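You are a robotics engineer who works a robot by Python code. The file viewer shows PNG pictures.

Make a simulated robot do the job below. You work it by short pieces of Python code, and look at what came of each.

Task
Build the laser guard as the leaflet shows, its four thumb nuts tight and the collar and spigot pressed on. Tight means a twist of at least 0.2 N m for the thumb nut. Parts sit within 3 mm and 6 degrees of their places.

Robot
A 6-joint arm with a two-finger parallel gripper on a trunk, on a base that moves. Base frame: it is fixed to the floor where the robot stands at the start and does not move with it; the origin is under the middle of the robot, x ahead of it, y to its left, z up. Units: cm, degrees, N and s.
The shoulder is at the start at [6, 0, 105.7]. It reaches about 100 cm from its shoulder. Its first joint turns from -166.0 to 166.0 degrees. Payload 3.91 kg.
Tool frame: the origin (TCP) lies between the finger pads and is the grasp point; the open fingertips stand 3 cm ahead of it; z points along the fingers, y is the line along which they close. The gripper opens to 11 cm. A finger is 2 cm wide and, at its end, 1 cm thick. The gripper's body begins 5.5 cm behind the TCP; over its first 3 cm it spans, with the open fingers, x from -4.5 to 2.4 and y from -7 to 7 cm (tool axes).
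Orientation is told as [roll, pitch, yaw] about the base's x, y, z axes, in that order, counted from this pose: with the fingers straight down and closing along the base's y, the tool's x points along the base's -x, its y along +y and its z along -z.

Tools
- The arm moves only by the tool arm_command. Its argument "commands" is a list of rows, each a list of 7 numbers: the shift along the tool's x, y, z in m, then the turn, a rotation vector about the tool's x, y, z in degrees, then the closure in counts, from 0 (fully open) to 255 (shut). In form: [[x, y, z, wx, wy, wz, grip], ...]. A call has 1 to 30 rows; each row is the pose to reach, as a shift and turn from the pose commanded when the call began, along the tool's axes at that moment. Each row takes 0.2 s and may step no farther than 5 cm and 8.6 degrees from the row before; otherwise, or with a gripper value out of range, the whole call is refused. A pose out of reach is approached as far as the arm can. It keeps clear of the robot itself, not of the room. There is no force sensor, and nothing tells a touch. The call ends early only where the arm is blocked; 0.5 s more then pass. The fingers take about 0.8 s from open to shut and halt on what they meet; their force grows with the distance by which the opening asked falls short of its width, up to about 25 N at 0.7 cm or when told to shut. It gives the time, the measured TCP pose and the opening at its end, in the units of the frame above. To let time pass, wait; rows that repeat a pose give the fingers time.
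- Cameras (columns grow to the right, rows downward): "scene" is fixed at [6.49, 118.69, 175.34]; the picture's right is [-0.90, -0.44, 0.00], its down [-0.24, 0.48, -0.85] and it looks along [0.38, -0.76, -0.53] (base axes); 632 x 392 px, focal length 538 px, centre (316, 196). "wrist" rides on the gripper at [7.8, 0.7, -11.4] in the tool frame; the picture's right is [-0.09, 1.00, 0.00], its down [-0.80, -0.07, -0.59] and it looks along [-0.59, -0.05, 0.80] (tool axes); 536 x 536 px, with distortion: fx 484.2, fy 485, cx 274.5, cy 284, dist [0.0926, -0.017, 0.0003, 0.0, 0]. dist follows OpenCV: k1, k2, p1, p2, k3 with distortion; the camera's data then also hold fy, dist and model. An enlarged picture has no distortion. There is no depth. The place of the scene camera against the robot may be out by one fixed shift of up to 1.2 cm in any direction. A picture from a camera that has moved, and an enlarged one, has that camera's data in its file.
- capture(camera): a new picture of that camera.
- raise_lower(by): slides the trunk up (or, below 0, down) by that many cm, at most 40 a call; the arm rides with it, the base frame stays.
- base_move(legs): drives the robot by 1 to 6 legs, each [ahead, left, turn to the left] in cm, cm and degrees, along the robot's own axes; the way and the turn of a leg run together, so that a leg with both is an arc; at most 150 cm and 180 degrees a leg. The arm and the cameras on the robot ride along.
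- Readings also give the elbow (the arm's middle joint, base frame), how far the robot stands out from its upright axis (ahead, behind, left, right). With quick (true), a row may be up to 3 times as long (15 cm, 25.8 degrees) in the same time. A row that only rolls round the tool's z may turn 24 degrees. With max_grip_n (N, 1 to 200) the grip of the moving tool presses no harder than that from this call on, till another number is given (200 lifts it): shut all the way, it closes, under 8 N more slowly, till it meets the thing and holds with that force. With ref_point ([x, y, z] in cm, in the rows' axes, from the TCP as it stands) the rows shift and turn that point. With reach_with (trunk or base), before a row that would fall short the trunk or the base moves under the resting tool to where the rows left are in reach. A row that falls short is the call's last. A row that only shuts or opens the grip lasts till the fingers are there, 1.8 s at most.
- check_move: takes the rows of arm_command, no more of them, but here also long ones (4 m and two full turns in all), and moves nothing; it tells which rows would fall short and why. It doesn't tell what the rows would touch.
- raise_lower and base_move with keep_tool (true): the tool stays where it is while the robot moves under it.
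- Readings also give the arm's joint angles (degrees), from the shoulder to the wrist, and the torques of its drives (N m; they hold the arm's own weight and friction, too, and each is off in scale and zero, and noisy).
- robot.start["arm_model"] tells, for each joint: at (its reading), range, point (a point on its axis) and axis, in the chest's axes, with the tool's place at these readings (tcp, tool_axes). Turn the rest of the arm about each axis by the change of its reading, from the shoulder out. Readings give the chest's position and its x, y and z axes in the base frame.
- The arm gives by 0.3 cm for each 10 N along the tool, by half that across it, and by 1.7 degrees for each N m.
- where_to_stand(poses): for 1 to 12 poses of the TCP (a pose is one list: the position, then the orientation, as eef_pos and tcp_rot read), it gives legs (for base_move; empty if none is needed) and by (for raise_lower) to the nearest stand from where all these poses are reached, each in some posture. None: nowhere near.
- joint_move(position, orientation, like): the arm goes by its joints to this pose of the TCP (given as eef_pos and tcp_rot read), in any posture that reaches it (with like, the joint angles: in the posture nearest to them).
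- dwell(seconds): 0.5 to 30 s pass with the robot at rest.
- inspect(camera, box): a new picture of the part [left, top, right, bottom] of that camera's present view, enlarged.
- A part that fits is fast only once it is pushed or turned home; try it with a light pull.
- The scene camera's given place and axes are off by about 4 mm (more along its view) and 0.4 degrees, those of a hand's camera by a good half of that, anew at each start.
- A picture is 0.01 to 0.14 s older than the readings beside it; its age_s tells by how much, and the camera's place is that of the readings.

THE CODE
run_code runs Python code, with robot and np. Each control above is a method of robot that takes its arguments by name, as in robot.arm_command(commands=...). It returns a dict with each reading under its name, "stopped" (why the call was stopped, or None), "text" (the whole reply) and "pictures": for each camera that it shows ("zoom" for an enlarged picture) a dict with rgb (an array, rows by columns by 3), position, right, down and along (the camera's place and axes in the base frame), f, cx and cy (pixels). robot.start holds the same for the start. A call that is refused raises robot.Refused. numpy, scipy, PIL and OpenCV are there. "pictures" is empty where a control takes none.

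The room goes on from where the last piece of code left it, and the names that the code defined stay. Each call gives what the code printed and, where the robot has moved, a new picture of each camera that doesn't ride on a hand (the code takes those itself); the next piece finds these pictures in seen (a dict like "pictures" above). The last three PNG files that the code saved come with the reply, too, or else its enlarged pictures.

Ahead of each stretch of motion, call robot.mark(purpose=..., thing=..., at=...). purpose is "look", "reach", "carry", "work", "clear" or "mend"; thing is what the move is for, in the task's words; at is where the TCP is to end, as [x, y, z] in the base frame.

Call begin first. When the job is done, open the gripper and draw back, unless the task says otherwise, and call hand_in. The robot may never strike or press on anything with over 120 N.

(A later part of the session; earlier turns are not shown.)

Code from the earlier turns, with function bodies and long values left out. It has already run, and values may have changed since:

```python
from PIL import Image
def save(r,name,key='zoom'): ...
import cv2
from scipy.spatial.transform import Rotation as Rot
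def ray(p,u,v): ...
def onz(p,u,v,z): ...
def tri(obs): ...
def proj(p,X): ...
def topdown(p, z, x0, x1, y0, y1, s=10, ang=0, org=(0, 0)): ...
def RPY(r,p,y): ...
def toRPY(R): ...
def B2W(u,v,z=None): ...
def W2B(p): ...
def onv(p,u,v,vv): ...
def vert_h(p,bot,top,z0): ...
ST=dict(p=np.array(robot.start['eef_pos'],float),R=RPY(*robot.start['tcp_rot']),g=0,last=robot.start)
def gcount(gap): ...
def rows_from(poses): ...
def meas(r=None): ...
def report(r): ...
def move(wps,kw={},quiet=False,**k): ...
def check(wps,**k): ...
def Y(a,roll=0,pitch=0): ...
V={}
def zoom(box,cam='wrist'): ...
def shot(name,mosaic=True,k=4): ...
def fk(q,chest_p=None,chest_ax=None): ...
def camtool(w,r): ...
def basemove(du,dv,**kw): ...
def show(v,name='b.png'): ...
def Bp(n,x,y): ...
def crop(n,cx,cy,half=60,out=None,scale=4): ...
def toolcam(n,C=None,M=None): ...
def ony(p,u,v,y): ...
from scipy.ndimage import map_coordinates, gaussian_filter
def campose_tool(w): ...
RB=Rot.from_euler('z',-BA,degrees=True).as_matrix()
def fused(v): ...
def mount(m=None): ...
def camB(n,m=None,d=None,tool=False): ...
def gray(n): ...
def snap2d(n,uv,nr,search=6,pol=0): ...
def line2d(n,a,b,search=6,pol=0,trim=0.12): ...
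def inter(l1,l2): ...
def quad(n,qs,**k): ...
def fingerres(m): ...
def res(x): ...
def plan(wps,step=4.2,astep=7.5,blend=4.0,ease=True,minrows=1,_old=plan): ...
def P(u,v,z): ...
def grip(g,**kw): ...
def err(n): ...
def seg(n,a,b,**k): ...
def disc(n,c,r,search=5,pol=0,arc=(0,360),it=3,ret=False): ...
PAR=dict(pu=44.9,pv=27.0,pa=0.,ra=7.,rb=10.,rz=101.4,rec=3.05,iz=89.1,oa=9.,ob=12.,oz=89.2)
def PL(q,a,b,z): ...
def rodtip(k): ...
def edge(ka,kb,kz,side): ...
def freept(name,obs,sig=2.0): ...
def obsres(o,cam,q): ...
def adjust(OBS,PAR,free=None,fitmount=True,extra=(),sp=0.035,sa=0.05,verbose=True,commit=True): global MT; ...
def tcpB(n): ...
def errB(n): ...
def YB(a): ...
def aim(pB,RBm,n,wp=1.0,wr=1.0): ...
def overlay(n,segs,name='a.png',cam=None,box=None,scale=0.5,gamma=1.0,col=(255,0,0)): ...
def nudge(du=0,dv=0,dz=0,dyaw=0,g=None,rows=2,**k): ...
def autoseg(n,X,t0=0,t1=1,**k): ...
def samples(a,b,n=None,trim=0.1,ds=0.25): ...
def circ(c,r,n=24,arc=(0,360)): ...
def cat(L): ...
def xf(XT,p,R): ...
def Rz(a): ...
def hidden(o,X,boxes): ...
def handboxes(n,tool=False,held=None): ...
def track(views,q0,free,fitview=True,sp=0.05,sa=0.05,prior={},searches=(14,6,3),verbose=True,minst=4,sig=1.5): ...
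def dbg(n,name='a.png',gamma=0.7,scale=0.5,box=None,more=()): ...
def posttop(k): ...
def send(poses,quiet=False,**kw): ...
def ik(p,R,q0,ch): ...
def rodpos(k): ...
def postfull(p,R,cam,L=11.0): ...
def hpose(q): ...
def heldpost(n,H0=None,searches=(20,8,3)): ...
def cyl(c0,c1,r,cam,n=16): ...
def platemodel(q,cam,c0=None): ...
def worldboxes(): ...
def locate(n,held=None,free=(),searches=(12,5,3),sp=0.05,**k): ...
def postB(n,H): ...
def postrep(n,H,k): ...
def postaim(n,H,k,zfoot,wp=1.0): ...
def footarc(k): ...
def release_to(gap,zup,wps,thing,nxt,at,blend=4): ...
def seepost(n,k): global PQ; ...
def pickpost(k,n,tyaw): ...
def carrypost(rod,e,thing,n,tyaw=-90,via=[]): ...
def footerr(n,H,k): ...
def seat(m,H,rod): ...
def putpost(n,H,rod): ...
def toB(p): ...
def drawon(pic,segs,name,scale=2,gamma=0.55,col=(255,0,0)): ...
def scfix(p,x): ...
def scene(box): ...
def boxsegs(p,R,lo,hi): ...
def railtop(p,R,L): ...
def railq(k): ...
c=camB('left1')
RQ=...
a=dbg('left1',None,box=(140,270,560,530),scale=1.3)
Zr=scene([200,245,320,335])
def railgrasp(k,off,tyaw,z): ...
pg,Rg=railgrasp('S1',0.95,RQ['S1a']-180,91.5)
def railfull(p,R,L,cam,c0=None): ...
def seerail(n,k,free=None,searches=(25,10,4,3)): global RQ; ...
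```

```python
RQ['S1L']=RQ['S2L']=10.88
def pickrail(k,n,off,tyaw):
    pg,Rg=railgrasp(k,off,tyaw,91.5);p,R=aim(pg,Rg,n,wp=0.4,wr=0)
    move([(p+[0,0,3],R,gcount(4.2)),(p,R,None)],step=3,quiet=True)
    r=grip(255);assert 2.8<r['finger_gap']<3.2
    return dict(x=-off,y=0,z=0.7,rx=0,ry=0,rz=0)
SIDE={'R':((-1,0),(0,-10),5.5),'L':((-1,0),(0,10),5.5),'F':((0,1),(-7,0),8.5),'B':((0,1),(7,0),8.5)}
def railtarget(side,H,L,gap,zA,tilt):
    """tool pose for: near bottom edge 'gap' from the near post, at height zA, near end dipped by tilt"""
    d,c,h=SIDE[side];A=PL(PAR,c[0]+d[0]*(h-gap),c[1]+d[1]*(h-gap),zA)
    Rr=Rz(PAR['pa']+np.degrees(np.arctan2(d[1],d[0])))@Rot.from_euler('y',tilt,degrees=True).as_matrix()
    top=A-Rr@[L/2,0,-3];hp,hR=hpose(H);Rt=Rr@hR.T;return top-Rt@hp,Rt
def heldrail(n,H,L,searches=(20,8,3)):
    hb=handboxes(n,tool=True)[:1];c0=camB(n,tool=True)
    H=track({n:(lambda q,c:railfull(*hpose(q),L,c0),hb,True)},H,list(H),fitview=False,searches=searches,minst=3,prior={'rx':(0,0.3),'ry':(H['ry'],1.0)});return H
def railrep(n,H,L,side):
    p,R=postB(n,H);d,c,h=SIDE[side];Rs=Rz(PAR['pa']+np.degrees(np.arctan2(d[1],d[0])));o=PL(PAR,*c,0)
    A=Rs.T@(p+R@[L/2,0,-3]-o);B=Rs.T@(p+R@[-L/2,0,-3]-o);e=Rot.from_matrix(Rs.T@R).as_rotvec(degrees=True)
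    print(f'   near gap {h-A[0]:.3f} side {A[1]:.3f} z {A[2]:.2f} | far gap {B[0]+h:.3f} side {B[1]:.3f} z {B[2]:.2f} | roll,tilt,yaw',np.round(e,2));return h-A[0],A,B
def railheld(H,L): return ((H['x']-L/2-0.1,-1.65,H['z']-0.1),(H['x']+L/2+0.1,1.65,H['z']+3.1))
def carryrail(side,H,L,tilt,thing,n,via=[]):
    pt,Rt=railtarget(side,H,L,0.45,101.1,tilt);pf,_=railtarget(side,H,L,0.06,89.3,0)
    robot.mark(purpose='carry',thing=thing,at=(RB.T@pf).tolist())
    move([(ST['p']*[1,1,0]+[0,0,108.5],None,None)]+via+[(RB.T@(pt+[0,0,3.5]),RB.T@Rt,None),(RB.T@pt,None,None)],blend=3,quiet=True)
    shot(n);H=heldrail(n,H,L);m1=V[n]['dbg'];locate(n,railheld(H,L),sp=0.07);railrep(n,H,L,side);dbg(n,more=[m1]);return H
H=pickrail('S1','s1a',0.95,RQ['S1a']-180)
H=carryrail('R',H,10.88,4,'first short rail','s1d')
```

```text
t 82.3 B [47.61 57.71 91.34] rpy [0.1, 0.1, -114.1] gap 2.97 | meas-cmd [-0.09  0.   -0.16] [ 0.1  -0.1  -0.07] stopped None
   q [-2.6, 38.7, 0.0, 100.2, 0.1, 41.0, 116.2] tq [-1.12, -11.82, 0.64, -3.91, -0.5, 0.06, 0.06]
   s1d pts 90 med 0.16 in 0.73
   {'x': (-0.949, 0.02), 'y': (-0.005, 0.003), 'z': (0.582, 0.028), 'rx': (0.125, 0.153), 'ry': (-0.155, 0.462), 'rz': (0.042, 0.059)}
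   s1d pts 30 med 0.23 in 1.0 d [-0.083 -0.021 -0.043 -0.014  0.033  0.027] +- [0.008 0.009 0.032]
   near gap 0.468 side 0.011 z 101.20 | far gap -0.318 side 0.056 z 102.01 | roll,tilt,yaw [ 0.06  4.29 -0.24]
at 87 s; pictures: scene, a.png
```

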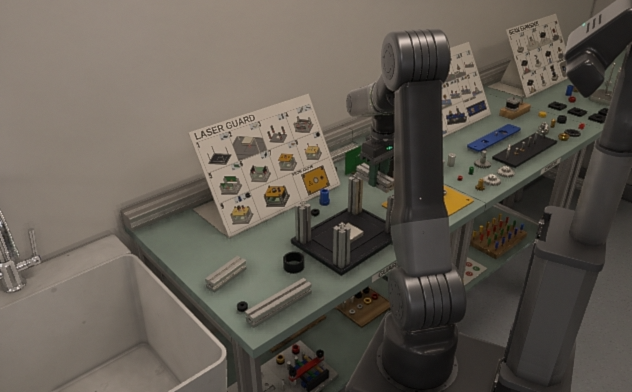

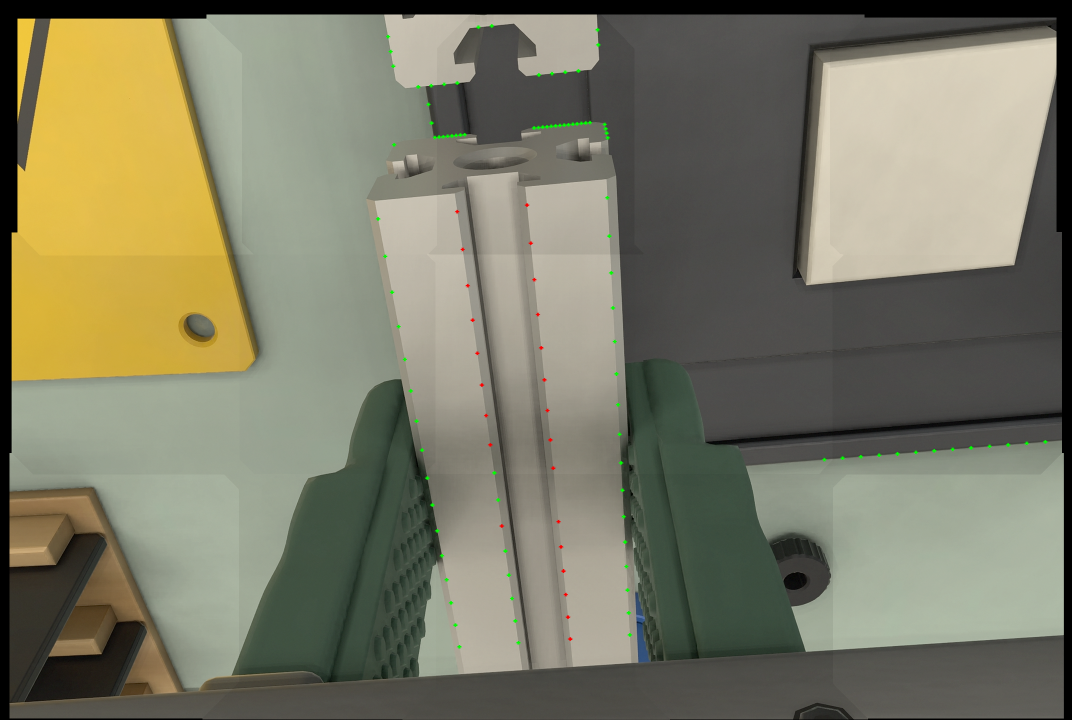

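```python
def railaim(n,side,H,L,gap,zA,tilt,wp=0.5,wr=0.3):
    pt,Rt=railtarget(side,H,L,gap,zA,tilt);p,R=aim(pt,Rt,n,wp=wp,wr=wr);return p,R,None
def sendseq(parts,**kw):
    keep=(ST['p'],ST['R'],ST['g']);ps=[]
    for wps,k in parts:
        ps+=plan(wps,**k);ST['p'],ST['R'],ST['g']=ps[-1]
    ST['p'],ST['R'],ST['g']=keep;return send(ps,**kw)
def raillook(n,H,L,side,refit=False):
    shot(n);more=[]
    if refit: H=heldrail(n,H,L,searches=(8,3));more=[V[n]['dbg']]
    locate(n,railheld(H,L),sp=0.07);o=railrep(n,H,L,side);dbg(n,more=more);return H,o
L=10.88
sendseq([([railaim('s1d','R',H,L,0.35,99.85,4)],dict(minrows=2)),([railaim('s1d','R',H,L,-0.02,99.85,4)],dict(minrows=2))])
H,o=raillook('s1e',H,L,'R');print(errB('s1e')[0])
```

```text
t 88.2 B [ 43.16  17.31 103.8 ] rpy [0.1, -4.1, -20.3] gap 2.97 | meas-cmd [-0.11  0.03  0.06] [ 0.   -0.3   0.13] stopped None
   q [51.9, 29.0, 0.0, 88.6, 2.6, 58.8, -33.3] tq [-0.65, -10.75, 0.54, -5.13, -0.76, 0.63, 0.03]
   s1e pts 38 med 0.39 in 1.0 d [-0.038  0.012 -0.025 -0.019  0.008 -0.006] +- [0.007 0.006 0.026]
   near gap -0.041 side 0.005 z 99.85 | far gap 0.191 side -0.041 z 100.67 | roll,tilt,yaw [0.01 4.29 0.24]
[-0.03607676  0.00284562  0.02539835]
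at 88 s; pictures: scene, a.png
```

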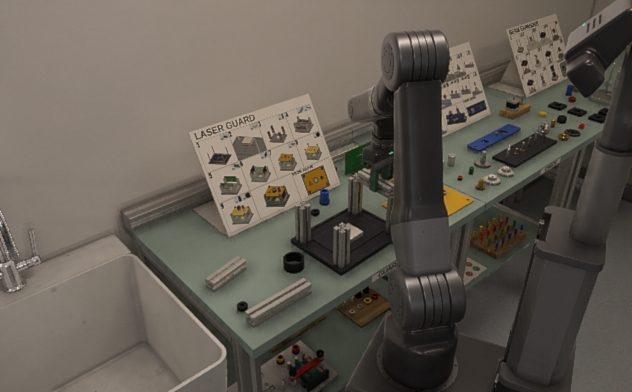

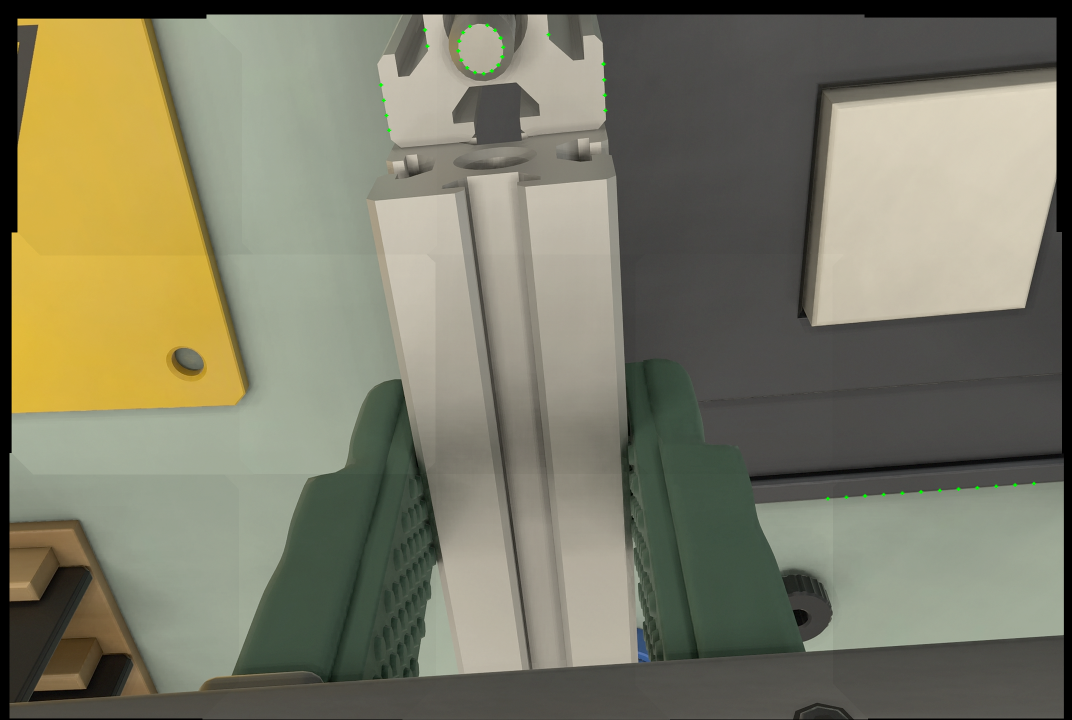

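```python
sendseq([([railaim('s1e','R',H,L,-0.03,99.8-0.05*i,3-i,wp=0.3,wr=0)],dict(minrows=1)) for i in range(4)]+[([railaim('s1e','R',H,L,0.0,99.2,0,wp=0.3,wr=0)],dict(minrows=1))])
H2,o=raillook('s1f',H,L,'R',refit=True);print(errB('s1f')[0])
Zs=scene([325,150,415,225]);drawon(Zs,[],'b.png',gamma=0.7,scale=1.5)
```

```text
t 89.5 B [ 43.5   17.39 102.91] rpy [-0.1, 0.2, -20.6] gap 2.97 | meas-cmd [-0.07  0.12  0.13] [-0.23  0.04 -0.11] stopped None
   q [50.7, 31.1, 0.0, 87.4, -0.1, 61.5, -30.5] tq [0.02, -11.11, 0.74, -4.81, -0.95, 0.97, 0.06]
   s1f pts 68 med 0.22 in 0.65
   {'x': (-0.985, 0.079), 'y': (-0.005, 0.003), 'z': (0.582, 0.024), 'rx': (0.014, 0.289), 'ry': (-0.109, 0.431), 'rz': (0.053, 0.062)}
   s1f pts 33 med 0.32 in 0.76 d [-0.025 -0.014  0.017 -0.009 -0.01  -0.011] +- [0.008 0.006 0.024]
   near gap -0.037 side -0.081 z 99.40 | far gap 0.157 side -0.065 z 99.39 | roll,tilt,yaw [ 0.07 -0.05 -0.08]
[-0.08178149  0.078729    0.19991897]
at 90 s; pictures: scene, a.png, b.png
```

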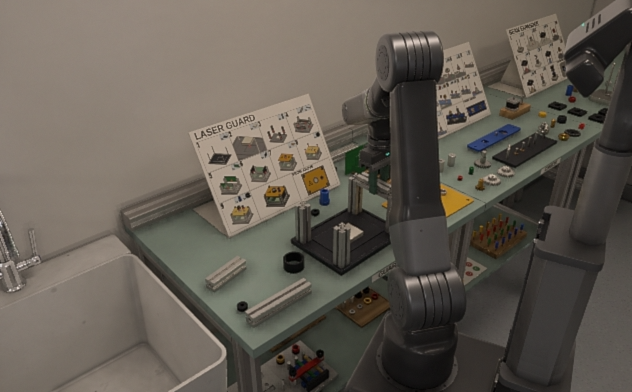

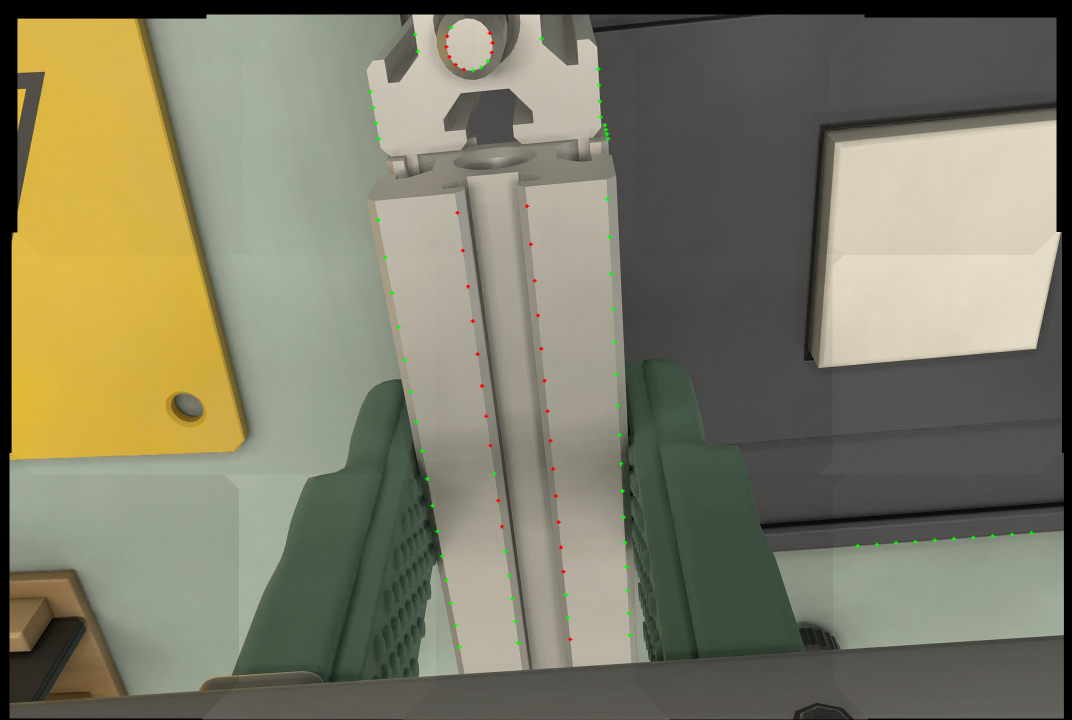

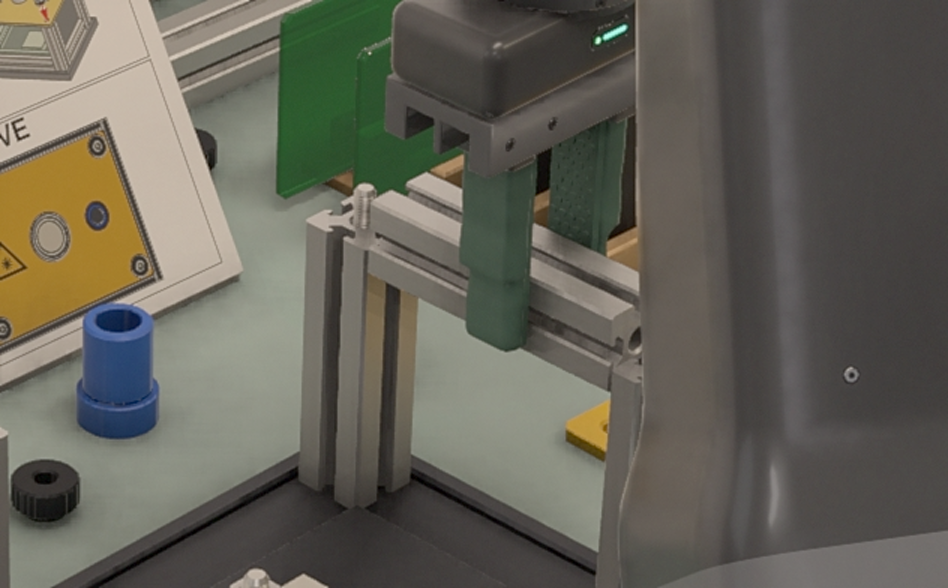

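```python
move([railaim('s1f','R',H,L,0.06,90.0,0,wp=0.0,wr=0)],step=2.2)
H2,o=raillook('s1g',H,L,'R');print(errB('s1g')[0])
Zs=scene([325,170,415,245]);drawon(Zs,[],'b.png',gamma=0.7,scale=1.5)
```

```text
t 91.2 B [43.55 17.35 93.6 ] rpy [0.0, 0.2, -20.5] gap 2.97 | meas-cmd [-0.07  0.08  0.02] [-0.13  0.04 -0.02] stopped None
   q [50.6, 39.9, 0.0, 91.9, -0.3, 48.3, -30.2] tq [-1.17, -12.44, 0.45, -5.18, -0.7, 0.0, 0.07]
   s1g pts 19 med 0.08 in 1.0 d [-0.059  0.058  0.056 -0.011  0.002 -0.006] +- [0.007 0.007 0.007]
   near gap 0.012 side -0.091 z 90.00 | far gap 0.108 side -0.076 z 89.98 | roll,tilt,yaw [ 0.13 -0.09 -0.08]
[-0.04389448  0.0920058  -0.01213828]
at 91 s; pictures: scene, a.png, b.png
```

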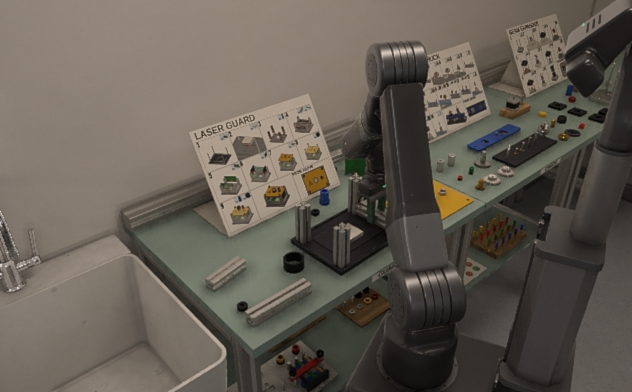

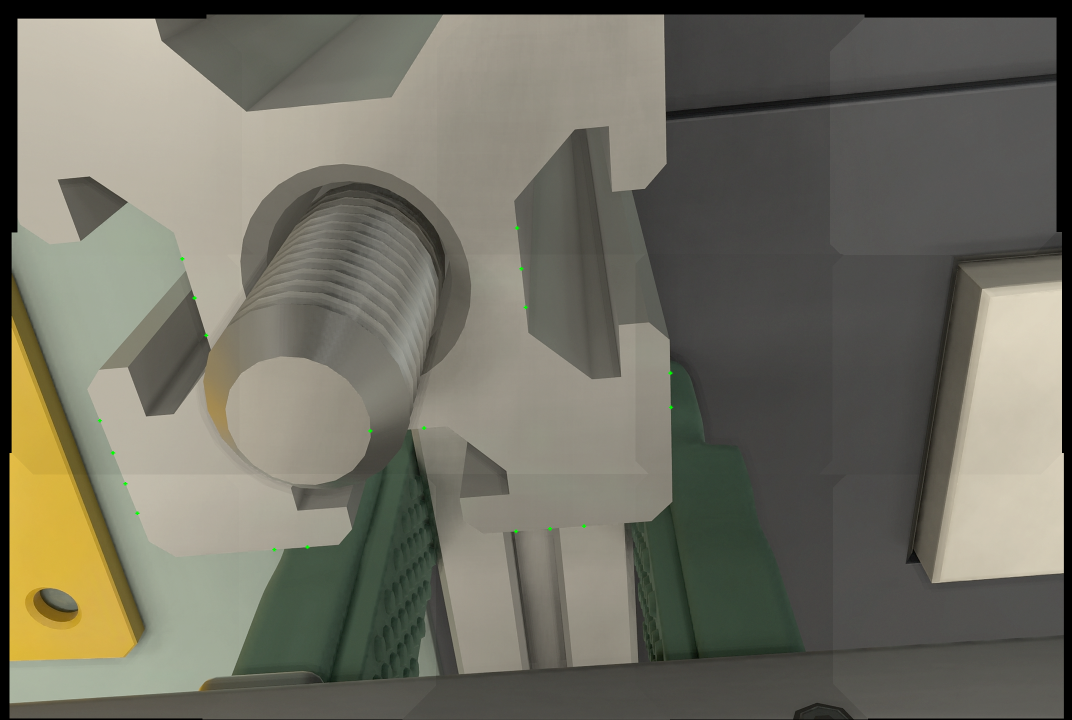

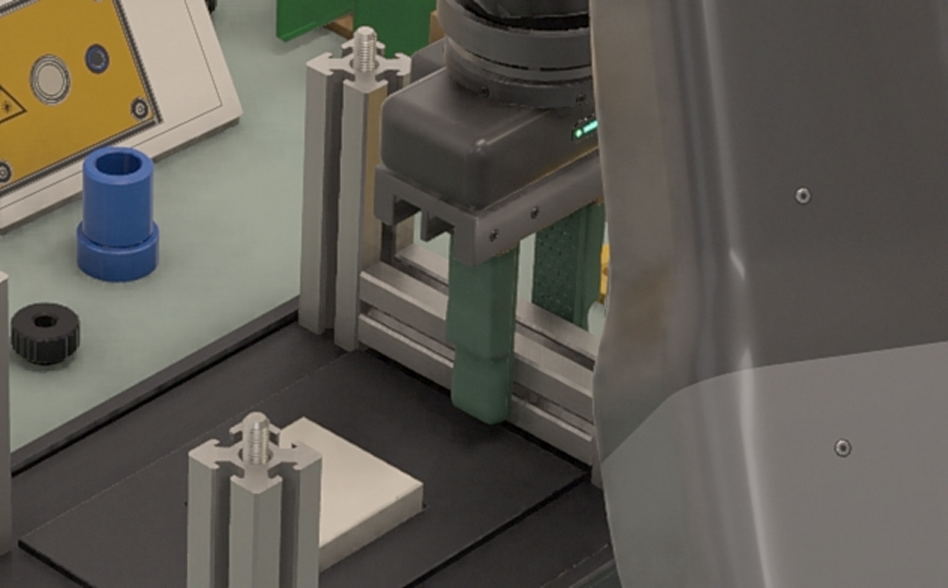

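```python
move([railaim('s1g','R',H,L,0.06,89.2,0,wp=0.7,wr=0)],minrows=3)
H2,o=raillook('s1h',H,L,'R');print(errB('s1h')[0])
Zs=scene([335,195,395,245]);drawon(Zs,[],'b.png',gamma=0.7,scale=1.5)
```

```text
t 92.0 B [43.66 17.32 93.28] rpy [0.1, 0.1, -20.4] gap 2.97 | meas-cmd [0.01 0.11 0.49] [-0.02 -0.06  0.08] stopped None
   q [50.7, 40.4, 0.0, 91.7, 0.0, 48.0, -30.6] tq [-0.89, -8.11, 0.67, -2.94, -0.28, -0.13, 0.04]
   s1h pts 26 med 0.11 in 1.0 d [-0.013  0.016 -0.008 -0.009 -0.    -0.01 ] +- [0.006 0.007 0.005]
   near gap 0.051 side -0.083 z 89.70 | far gap 0.069 side -0.081 z 89.71 | roll,tilt,yaw [-0.05  0.05 -0.01]
[-0.04433246  0.14330395  0.49972483]
at 92 s; pictures: scene, a.png, b.png
```

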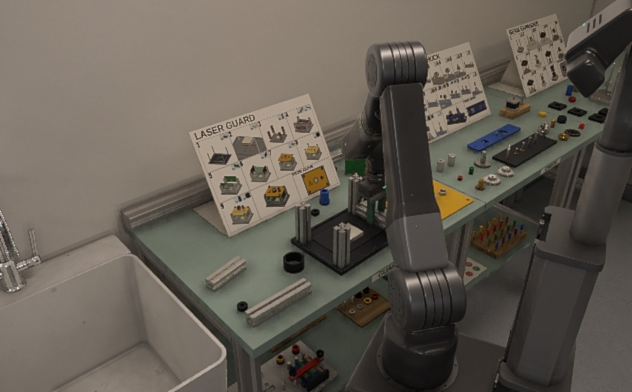

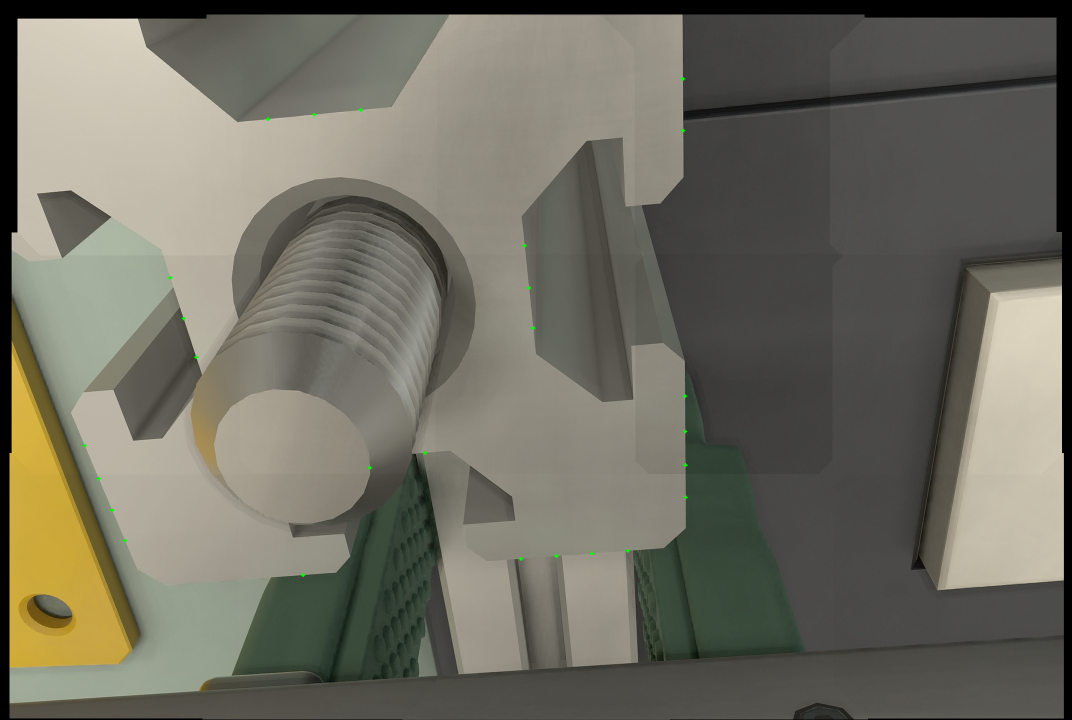

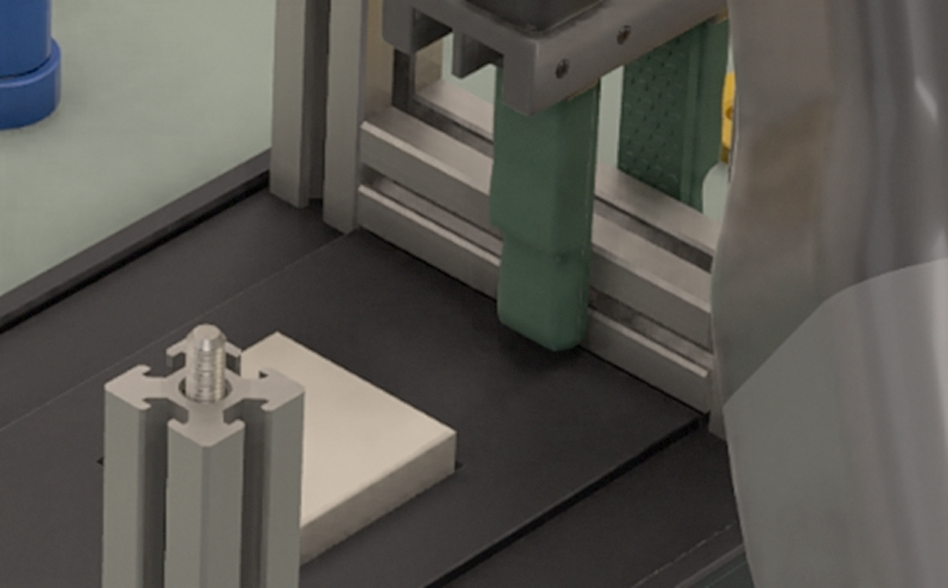

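```python
def toplate(X): return Rz(-PAR['pa'])@(X-[PAR['pu'],PAR['pv'],0])
c=camB('t5');print('t5 inner',[np.round(toplate(onz(c,2*x,2*y,89.7)),3) for x,y in [(338,116),(690,74)]])
a=overlay('t6',[],name=None,box=(20,20,260,120),scale=2.2,gamma=0.45);b=overlay('t6',[],name=None,box=(730,20,970,120),scale=2.2,gamma=0.45)
ys=np.arange(4.9,9.8,0.01)
import matplotlib;matplotlib.use('Agg');import matplotlib.pyplot as plt
fig,ax=plt.subplots(2,1,figsize=(12,7))
for i,s in enumerate((-1,1)):
    for n in('t6','t9'):
        c=camB(n);X=np.array([[PL(PAR,s*y,b_,89.7) for y in ys] for b_ in np.linspace(1,3,15)]);uv=proj(c,X.reshape(-1,3))
        g=map_coordinates(V[n]['big']['rgb'].mean(2),[uv[:,1]-.5,uv[:,0]-.5],order=1).reshape(15,-1).mean(0);ax[i].plot(ys,g,label=n)
    ax[i].set_xticks(np.arange(5,9.8,0.25));ax[i].grid();ax[i].set_ylim(0,90);ax[i].legend()
plt.savefig('a.png');plt.close()
```

```text
t5 inner [array([-5.381,  8.512, 89.7  ]), array([ 5.422,  8.528, 89.7  ])]
Traceback (most recent call last):
  File "code59", line 6, in <module>
    import matplotlib;matplotlib.use('Agg');import matplotlib.pyplot as plt
    ^^^^^^^^^^^^^^^^^
ModuleNotFoundError: No module named 'matplotlib'
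at 92 s; pictures: none, as the robot has not moved
```

```python
def rect(n,a0,a1,b0,b1,z,s=100,gamma=0.45,ticks=0.5):
    A,B=np.meshgrid(np.arange(a0,a1,1/s),np.arange(b0,b1,1/s));c,sn=np.cos(np.radians(PAR['pa'])),np.sin(np.radians(PAR['pa']))
    X=np.stack([PAR['pu']+c*A-sn*B,PAR['pv']+sn*A+c*B,z+0*A],-1);uv=(proj(camB(n),X.reshape(-1,3)).reshape(A.shape+(2,))-.5).astype(np.float32)
    im=cv2.remap(V[n]['big']['rgb'],uv[...,0],uv[...,1],cv2.INTER_CUBIC);im=np.clip((im/255.)**gamma*290,0,255).astype(np.uint8)
    for t in np.arange(np.ceil(a0/ticks)*ticks,a1,ticks):
        x=int((t-a0)*s);cv2.line(im,(x,0),(x,18),(255,0,0),1);cv2.putText(im,f'{t:g}',(x+2,30),0,0.4,(255,255,0))
    for t in np.arange(np.ceil(b0/ticks)*ticks,b1,ticks):
        y=int((t-b0)*s);cv2.line(im,(0,y),(18,y),(255,0,0),1);cv2.putText(im,f'{t:g}',(20,y+4),0,0.4,(255,255,0))
    return im
a=rect('p4e',4.5,10,-13,-7.5,89.7,s=110);b=rect('p2f',-10,-4.5,7.5,13,89.7,s=110)
Image.fromarray(np.hstack([a,b])).save('a.png')
```

```text
at 92 s; pictures: a.png
```

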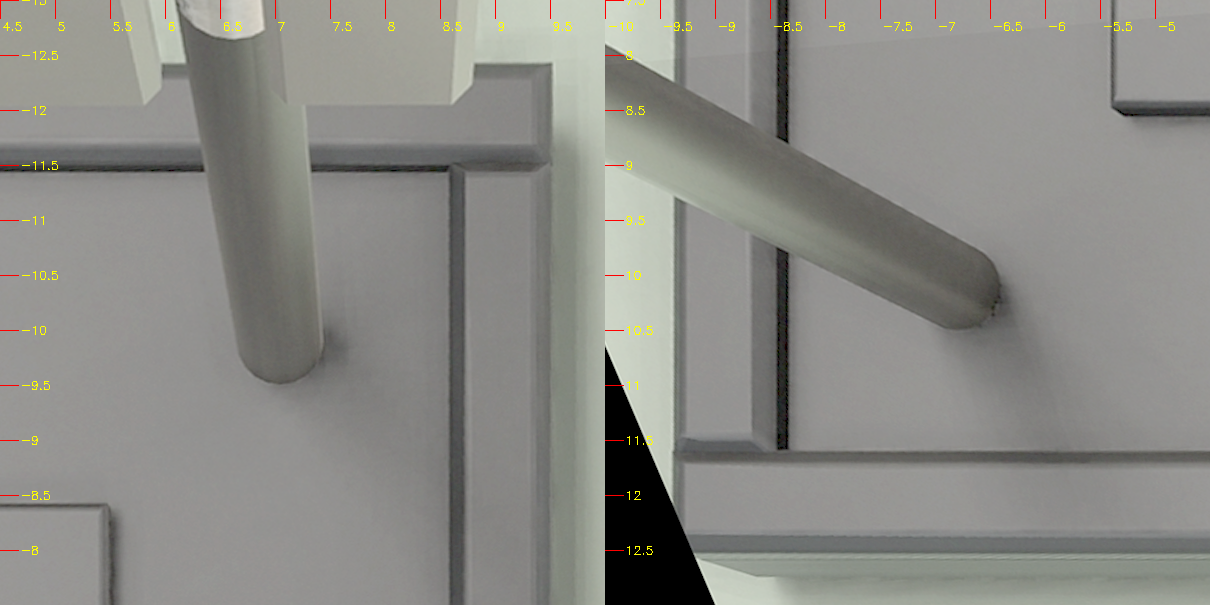

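```python
robot.mark(purpose='carry',thing='first short rail',at=(ST['p']+[0,0,0.1]).tolist())
p0=ST['p'].copy()
send([(p0+P(0,-0.02,0.5),ST['R'],255),(p0+P(0,-0.03,0.52),ST['R'],255),(p0+P(0,-0.03,0.25),ST['R'],255),(p0+P(0,-0.0,0.02),ST['R'],255)])
H2,o=raillook('s1i',H,L,'R');print(errB('s1i')[0])
```

```text
t 93.0 B [43.68 17.29 93.28] rpy [0.1, 0.1, -20.7] gap 2.97 | meas-cmd [0.03 0.08 0.47] [-0.02 -0.06 -0.22] stopped None
   q [50.7, 40.5, 0.0, 91.6, 0.0, 48.1, -30.5] tq [-2.48, -8.07, 0.51, -3.33, -0.01, -0.33, 0.06]
   s1i pts 25 med 0.07 in 0.96 d [-0.015  0.009 -0.011 -0.008 -0.002  0.008] +- [0.006 0.007 0.005]
   near gap 0.063 side -0.060 z 89.70 | far gap 0.057 side -0.037 z 89.70 | roll,tilt,yaw [-0.06  0.03 -0.12]
[-0.030168    0.11088348  0.47099901]
at 93 s; pictures: scene, a.png
```

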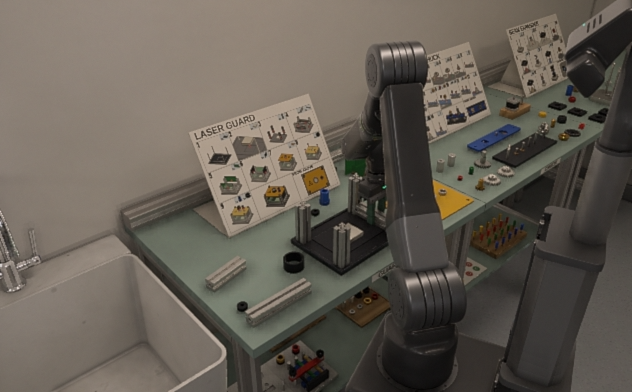

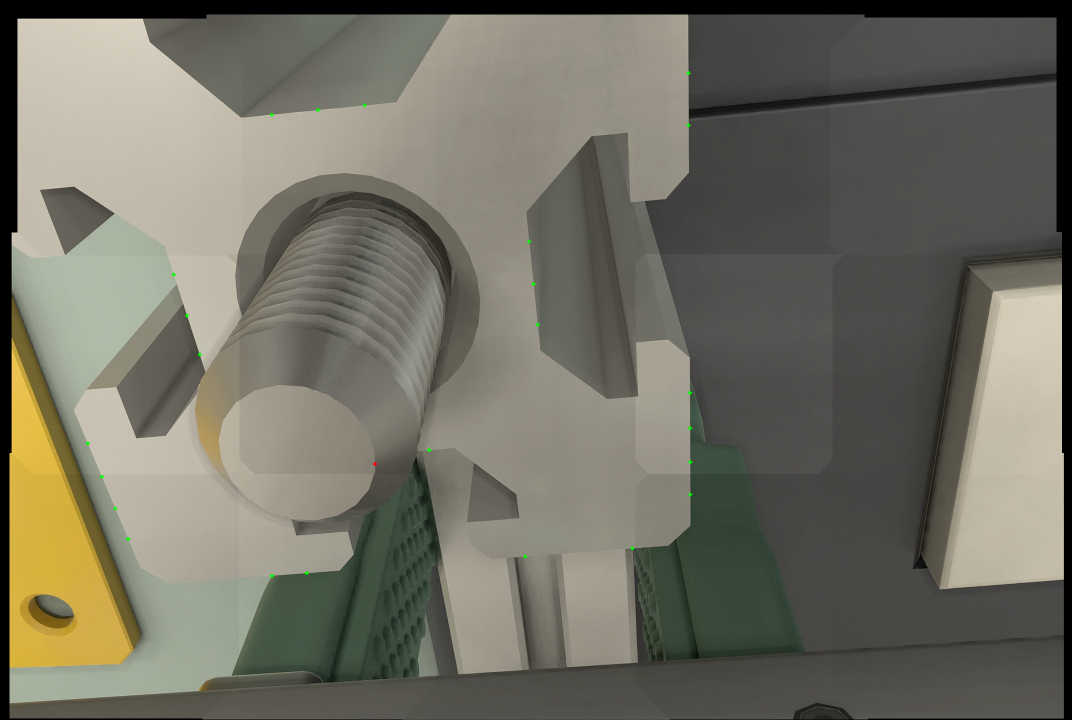

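```python
p0=ST['p'].copy()
send([(p0+P(0,-0.08,0.35),ST['R'],255),(p0+P(0,-0.16,0.35),ST['R'],255),(p0+P(0,-0.16,0.2),ST['R'],255)])
H2,o=raillook('s1j',H,L,'R');print(errB('s1j')[0])
```

```text
t 94.1 B [43.68 17.22 93.08] rpy [0.1, 0.3, -20.4] gap 2.97 | meas-cmd [0.03 0.18 0.07] [-0.03  0.14  0.08] stopped None
   q [50.8, 40.7, 0.0, 91.6, -0.2, 48.0, -30.6] tq [0.17, -12.77, 0.57, -5.1, -0.89, -0.21, 0.05]
   s1j pts 26 med 0.1 in 1.0 d [-0.022  0.005  0.021 -0.    -0.004 -0.003] +- [0.006 0.007 0.005]
   near gap 0.086 side 0.083 z 89.51 | far gap 0.034 side 0.062 z 89.48 | roll,tilt,yaw [ 0.01 -0.15  0.11]
[0.0052366  0.15109155 0.06971751]
at 94 s; pictures: scene, a.png
```

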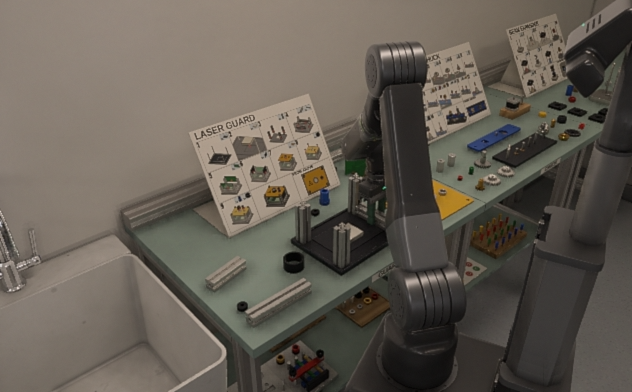

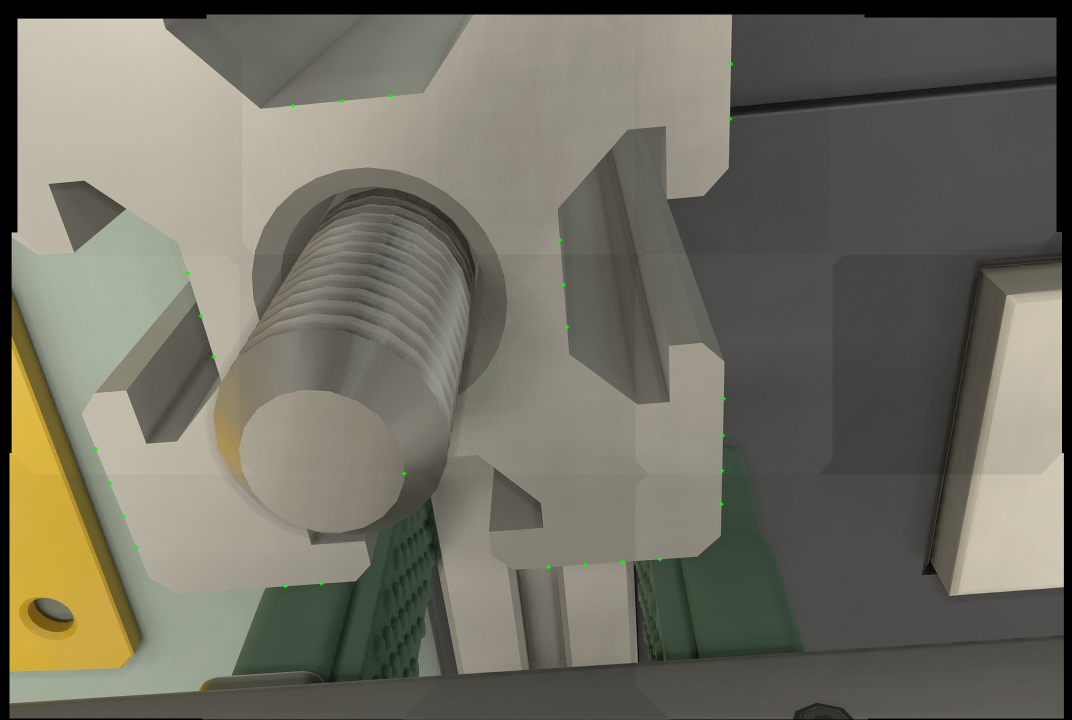

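```python
nudge(0,0.16,-0.27)
H2,o=raillook('s1k',H,L,'R');print(errB('s1k')[0])
```

```text
t 94.8 B [43.51 17.29 93.01] rpy [0.0, 0.3, -20.6] gap 2.97 | meas-cmd [-0.14  0.08  0.27] [-0.13  0.14 -0.12] stopped None
   q [50.6, 40.7, 0.0, 92.0, -0.2, 47.4, -30.3] tq [-2.16, -11.44, 0.72, -4.08, -0.42, 0.15, 0.09]
   s1k pts 12 med 0.13 in 0.83 d [-0.02   0.005 -0.     0.004 -0.001 -0.002] +- [0.007 0.009 0.006]
   near gap -0.009 side -0.029 z 89.34 | far gap 0.129 side -0.005 z 89.33 | roll,tilt,yaw [ 0.12 -0.06 -0.12]
[-0.09658375  0.09003722  0.17422244]
at 95 s; pictures: scene, a.png
```

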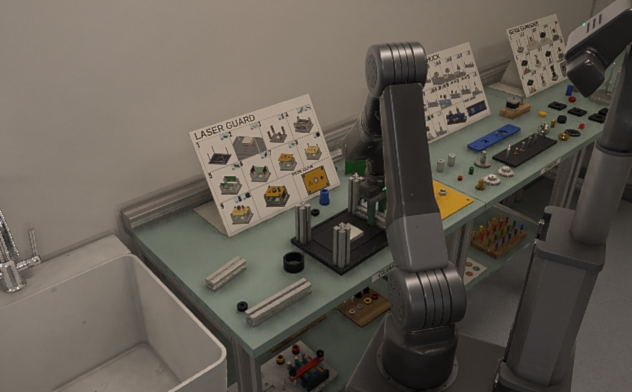

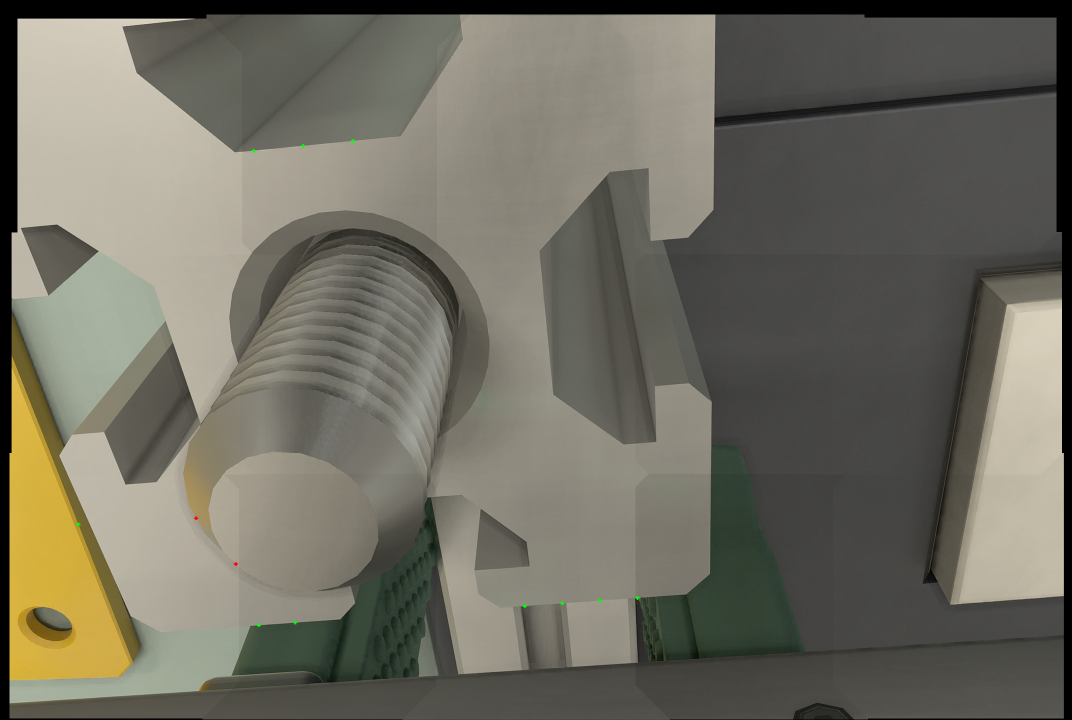

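```python
pg,Rg=railgrasp('S2',0.95,RQ['S2a']-180,91.5)
release_to(4.4,107,[(P(45,40,107),Y(-40),None),(P(pg[0]-1,pg[1]-3,105),RB.T@Rg,None),(P(pg[0],pg[1],98.5),None,None)],'first short rail','second short rail',RB.T@pg,blend=3)
shot('s2a');seerail('s2a','S2',searches=(14,6,3));print(tcpB('s2a')[0],err('s2a'))
```

```text
t 100.3 B [53.41 61.4  98.51] rpy [0.2, -0.1, -101.3] gap 4.4 | meas-cmd [ 0.04 -0.04  0.01] [-0.06 -0.21  0.06] stopped None
   q [-3.9, 37.2, 0.0, 85.9, -0.2, 56.7, 104.9] tq [-0.97, -12.63, 0.67, -5.53, -0.62, 0.03, -0.01]
   s2a pts 150 med 0.1 in 0.98
   {'rt': (90.913, 0.01), 'S2u': (53.639, 0.002), 'S2v': (60.405, 0.005), 'S2a': (99.989, 0.038)}
[53.45522918 61.41615703 98.64736059] (array([ 0.09, -0.03,  0.15]), array([-0.04, -0.16,  0.08]))
at 100 s; pictures: scene, a.png
```

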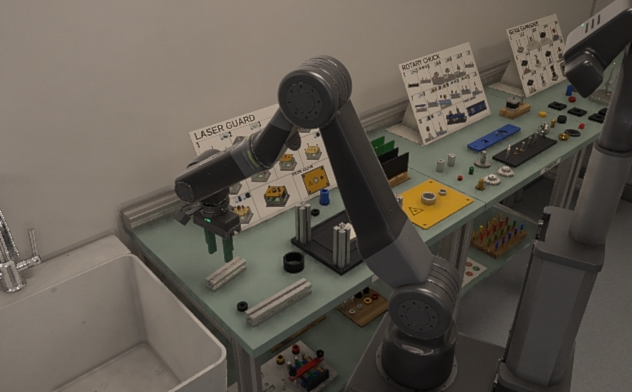

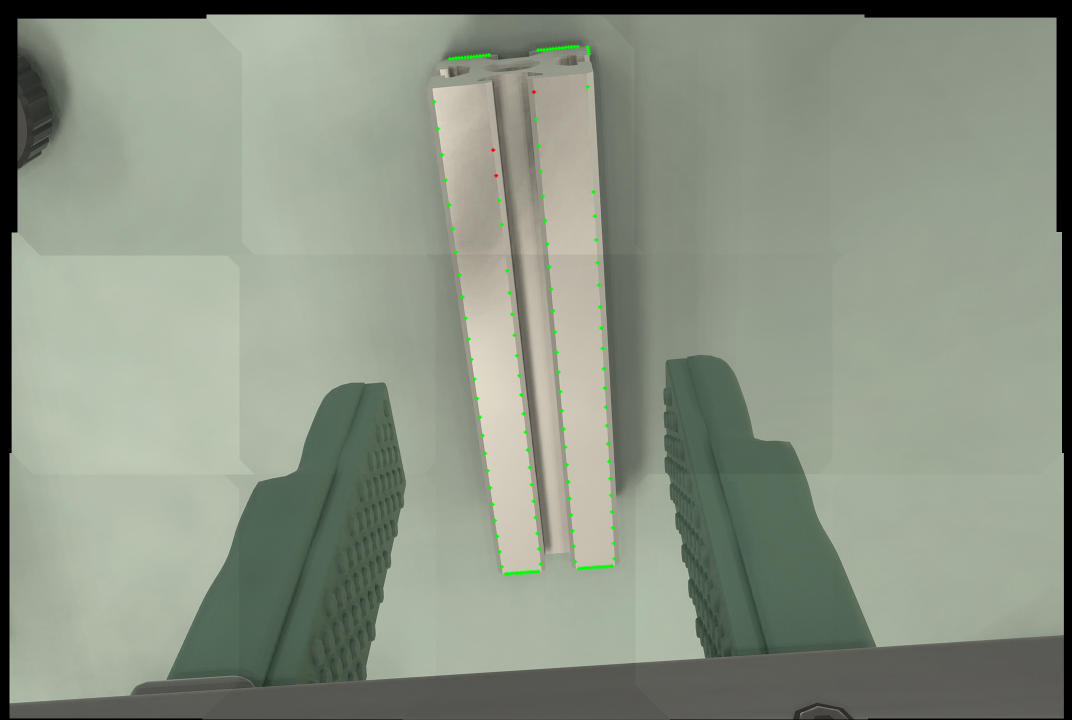

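```python
def railfull(p,R,L,cam,c0=None):
    o=R.T@((c0 or cam)['position']-p);parts=[]
    for s in(-1,1):
        for y in(1.38,0.42): parts.append(samples([-L/2,s*y,0],[L/2,s*y,0],n=int(L*2.4),trim=0.02))
    for e in(-1,1):
        if e*o[0]>L/2+0.8:
            for s in(-1,1):
                parts.append(samples([e*L/2,s*0.5,-3],[e*L/2,s*1.3,-3],n=14,trim=0.0))
                parts.append(samples([e*L/2,s*1.5,-2.8],[e*L/2,s*1.5,-2.0],n=4,trim=0.0))
        else:
            for s in(-1,1): parts.append(samples([e*L/2,s*0.5,0],[e*L/2,s*1.3,0],n=14,trim=0.0))
    return xf(cat(parts),p,R)
def outw(side): c=np.sign(SIDE[side][1]);return Rz(PAR['pa'])@[c[0],c[1],0]
def railaim(n,side,H,L,gap,zA,tilt,wp=0.5,wr=0.3,out=0.0):
    pt,Rt=railtarget(side,H,L,gap,zA,tilt);p,R=aim(pt+out*outw(side),Rt,n,wp=wp,wr=wr);return p,R,None
H=pickrail('S2','s2a',0.95,RQ['S2a']-180)
H=carryrail('L',H,10.88,4,'second short rail','s2d')
g,A,B=railrep('s2d',H,L,'L');assert 0.2<g<0.7 and abs(A[1])<0.3
sendseq([([railaim('s2d','L',H,L,0.35,99.85,4)],dict(minrows=2)),([railaim('s2d','L',H,L,-0.02,99.85,4)],dict(minrows=2))])
H,o=raillook('s2e',H,L,'L');print(errB('s2e')[0])
```

```text
t 102.9 B [53.43 61.41 91.34] rpy [-0.1, 0.0, -101.4] gap 2.97 | meas-cmd [-0.01  0.06 -0.1 ] [-0.02  0.1   0.01] stopped None
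   q [-3.8, 44.3, 0.0, 88.2, -0.1, 47.6, 104.8] tq [-1.21, -13.92, 0.69, -4.89, -0.6, 0.01, 0.03]
   s2d pts 97 med 0.05 in 1.0
   {'x': (-0.928, 0.018), 'y': (-0.011, 0.003), 'z': (0.586, 0.025), 'rx': (-0.108, 0.114), 'ry': (0.202, 0.424), 'rz': (0.155, 0.057)}
   s2d pts 29 med 0.19 in 1.0 d [ 0.057 -0.047  0.025  0.007  0.02  -0.009] +- [0.008 0.007 0.033]
   near gap 0.368 side -0.199 z 101.18 | far gap -0.225 side -0.183 z 101.87 | roll,tilt,yaw [-0.19  3.66 -0.08]
   near gap 0.368 side -0.199 z 101.18 | far gap -0.225 side -0.183 z 101.87 | roll,tilt,yaw [-0.19  3.66 -0.08]
t 108.5 B [ 42.94  37.29 103.8 ] rpy [-0.2, -4.2, -20.6] gap 2.97 | meas-cmd [-0.07  0.11  0.03] [-0.06  0.04 -0.21] stopped None
   q [25.2, 18.4, 0.0, 104.6, 0.2, 52.7, -5.2] tq [-0.71, -7.66, 0.64, -5.82, -0.72, 0.01, 0.06]
   s2e pts 37 med 1.06 in 0.51 d [ 0.004 -0.     0.1    0.042  0.004  0.023] +- [0.015 0.007 0.035]
   near gap -0.060 side 0.006 z 99.95 | far gap 0.207 side 0.025 z 100.71 | roll,tilt,yaw [ 0.03  3.98 -0.1 ]
[-0.05570723  0.08228411  0.0694888 ]
at 109 s; pictures: scene, a.png
```

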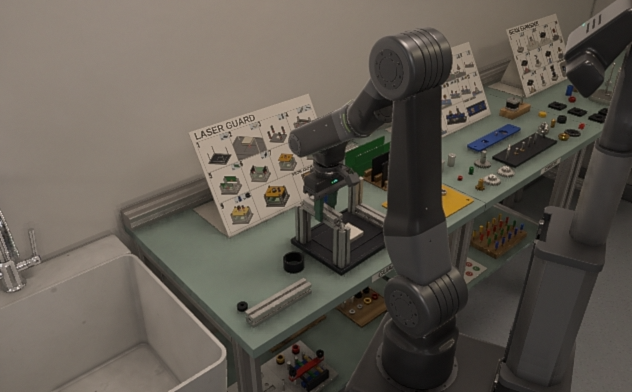

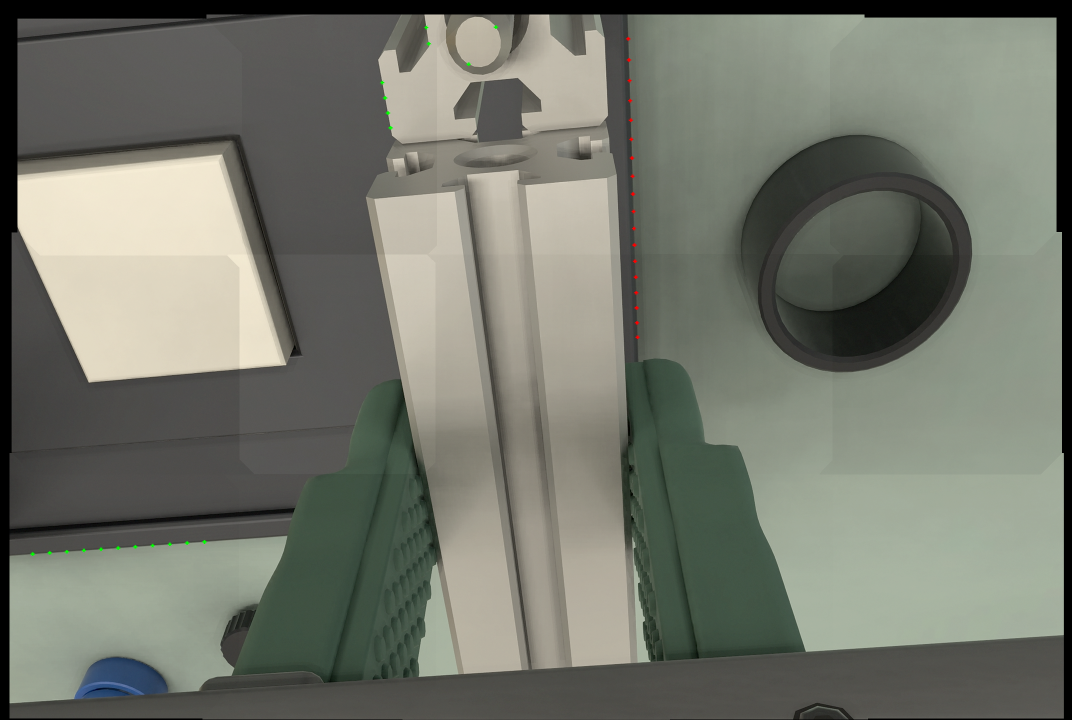

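```python
def railheld(H,L): return ((H['x']-L/2-0.1,-1.6,H['z']-0.05),(H['x']+L/2-0.25,1.6,H['z']+2.3))
def locate2(n,held=None,sp=0.07):
    best=None
    for se in((12,5,3),(24,12,5,3),(40,20,8,3)):
        V[n].pop('d',None);locate(n,held,searches=se,sp=sp,verbose=False);e=V[n]['dbg'][1];sc=(abs(e)<1.2).sum()
        if best is None or sc>best[0]: best=(sc,V[n]['d'].copy(),V[n]['dbg'],len(e))
    V[n]['d'],V[n]['dbg']=best[1],best[2];print('  ',n,'inliers',best[0],'of',best[3],'d',np.round(best[1],3))
def raillook(n,H,L,side,refit=False,new=True):
    if new: shot(n)
    more=[]
    if refit: H=heldrail(n,H,L,searches=(8,3));more=[V[n]['dbg']]
    locate2(n,railheld(H,L));o=railrep(n,H,L,side);dbg(n,more=more);return H,o
H,o=raillook('s2e',H,L,'L',new=False);print(errB('s2e')[0])
```

```text
s2e inliers 40 of 41 d [-0.062  0.014  0.168  0.037 -0.014  0.037]
   near gap -0.126 side -0.008 z 100.02 | far gap 0.272 side 0.008 z 100.78 | roll,tilt,yaw [ 0.04  3.99 -0.09]
[-0.12223039  0.09698793  0.13747394]
at 109 s; pictures: a.png
```

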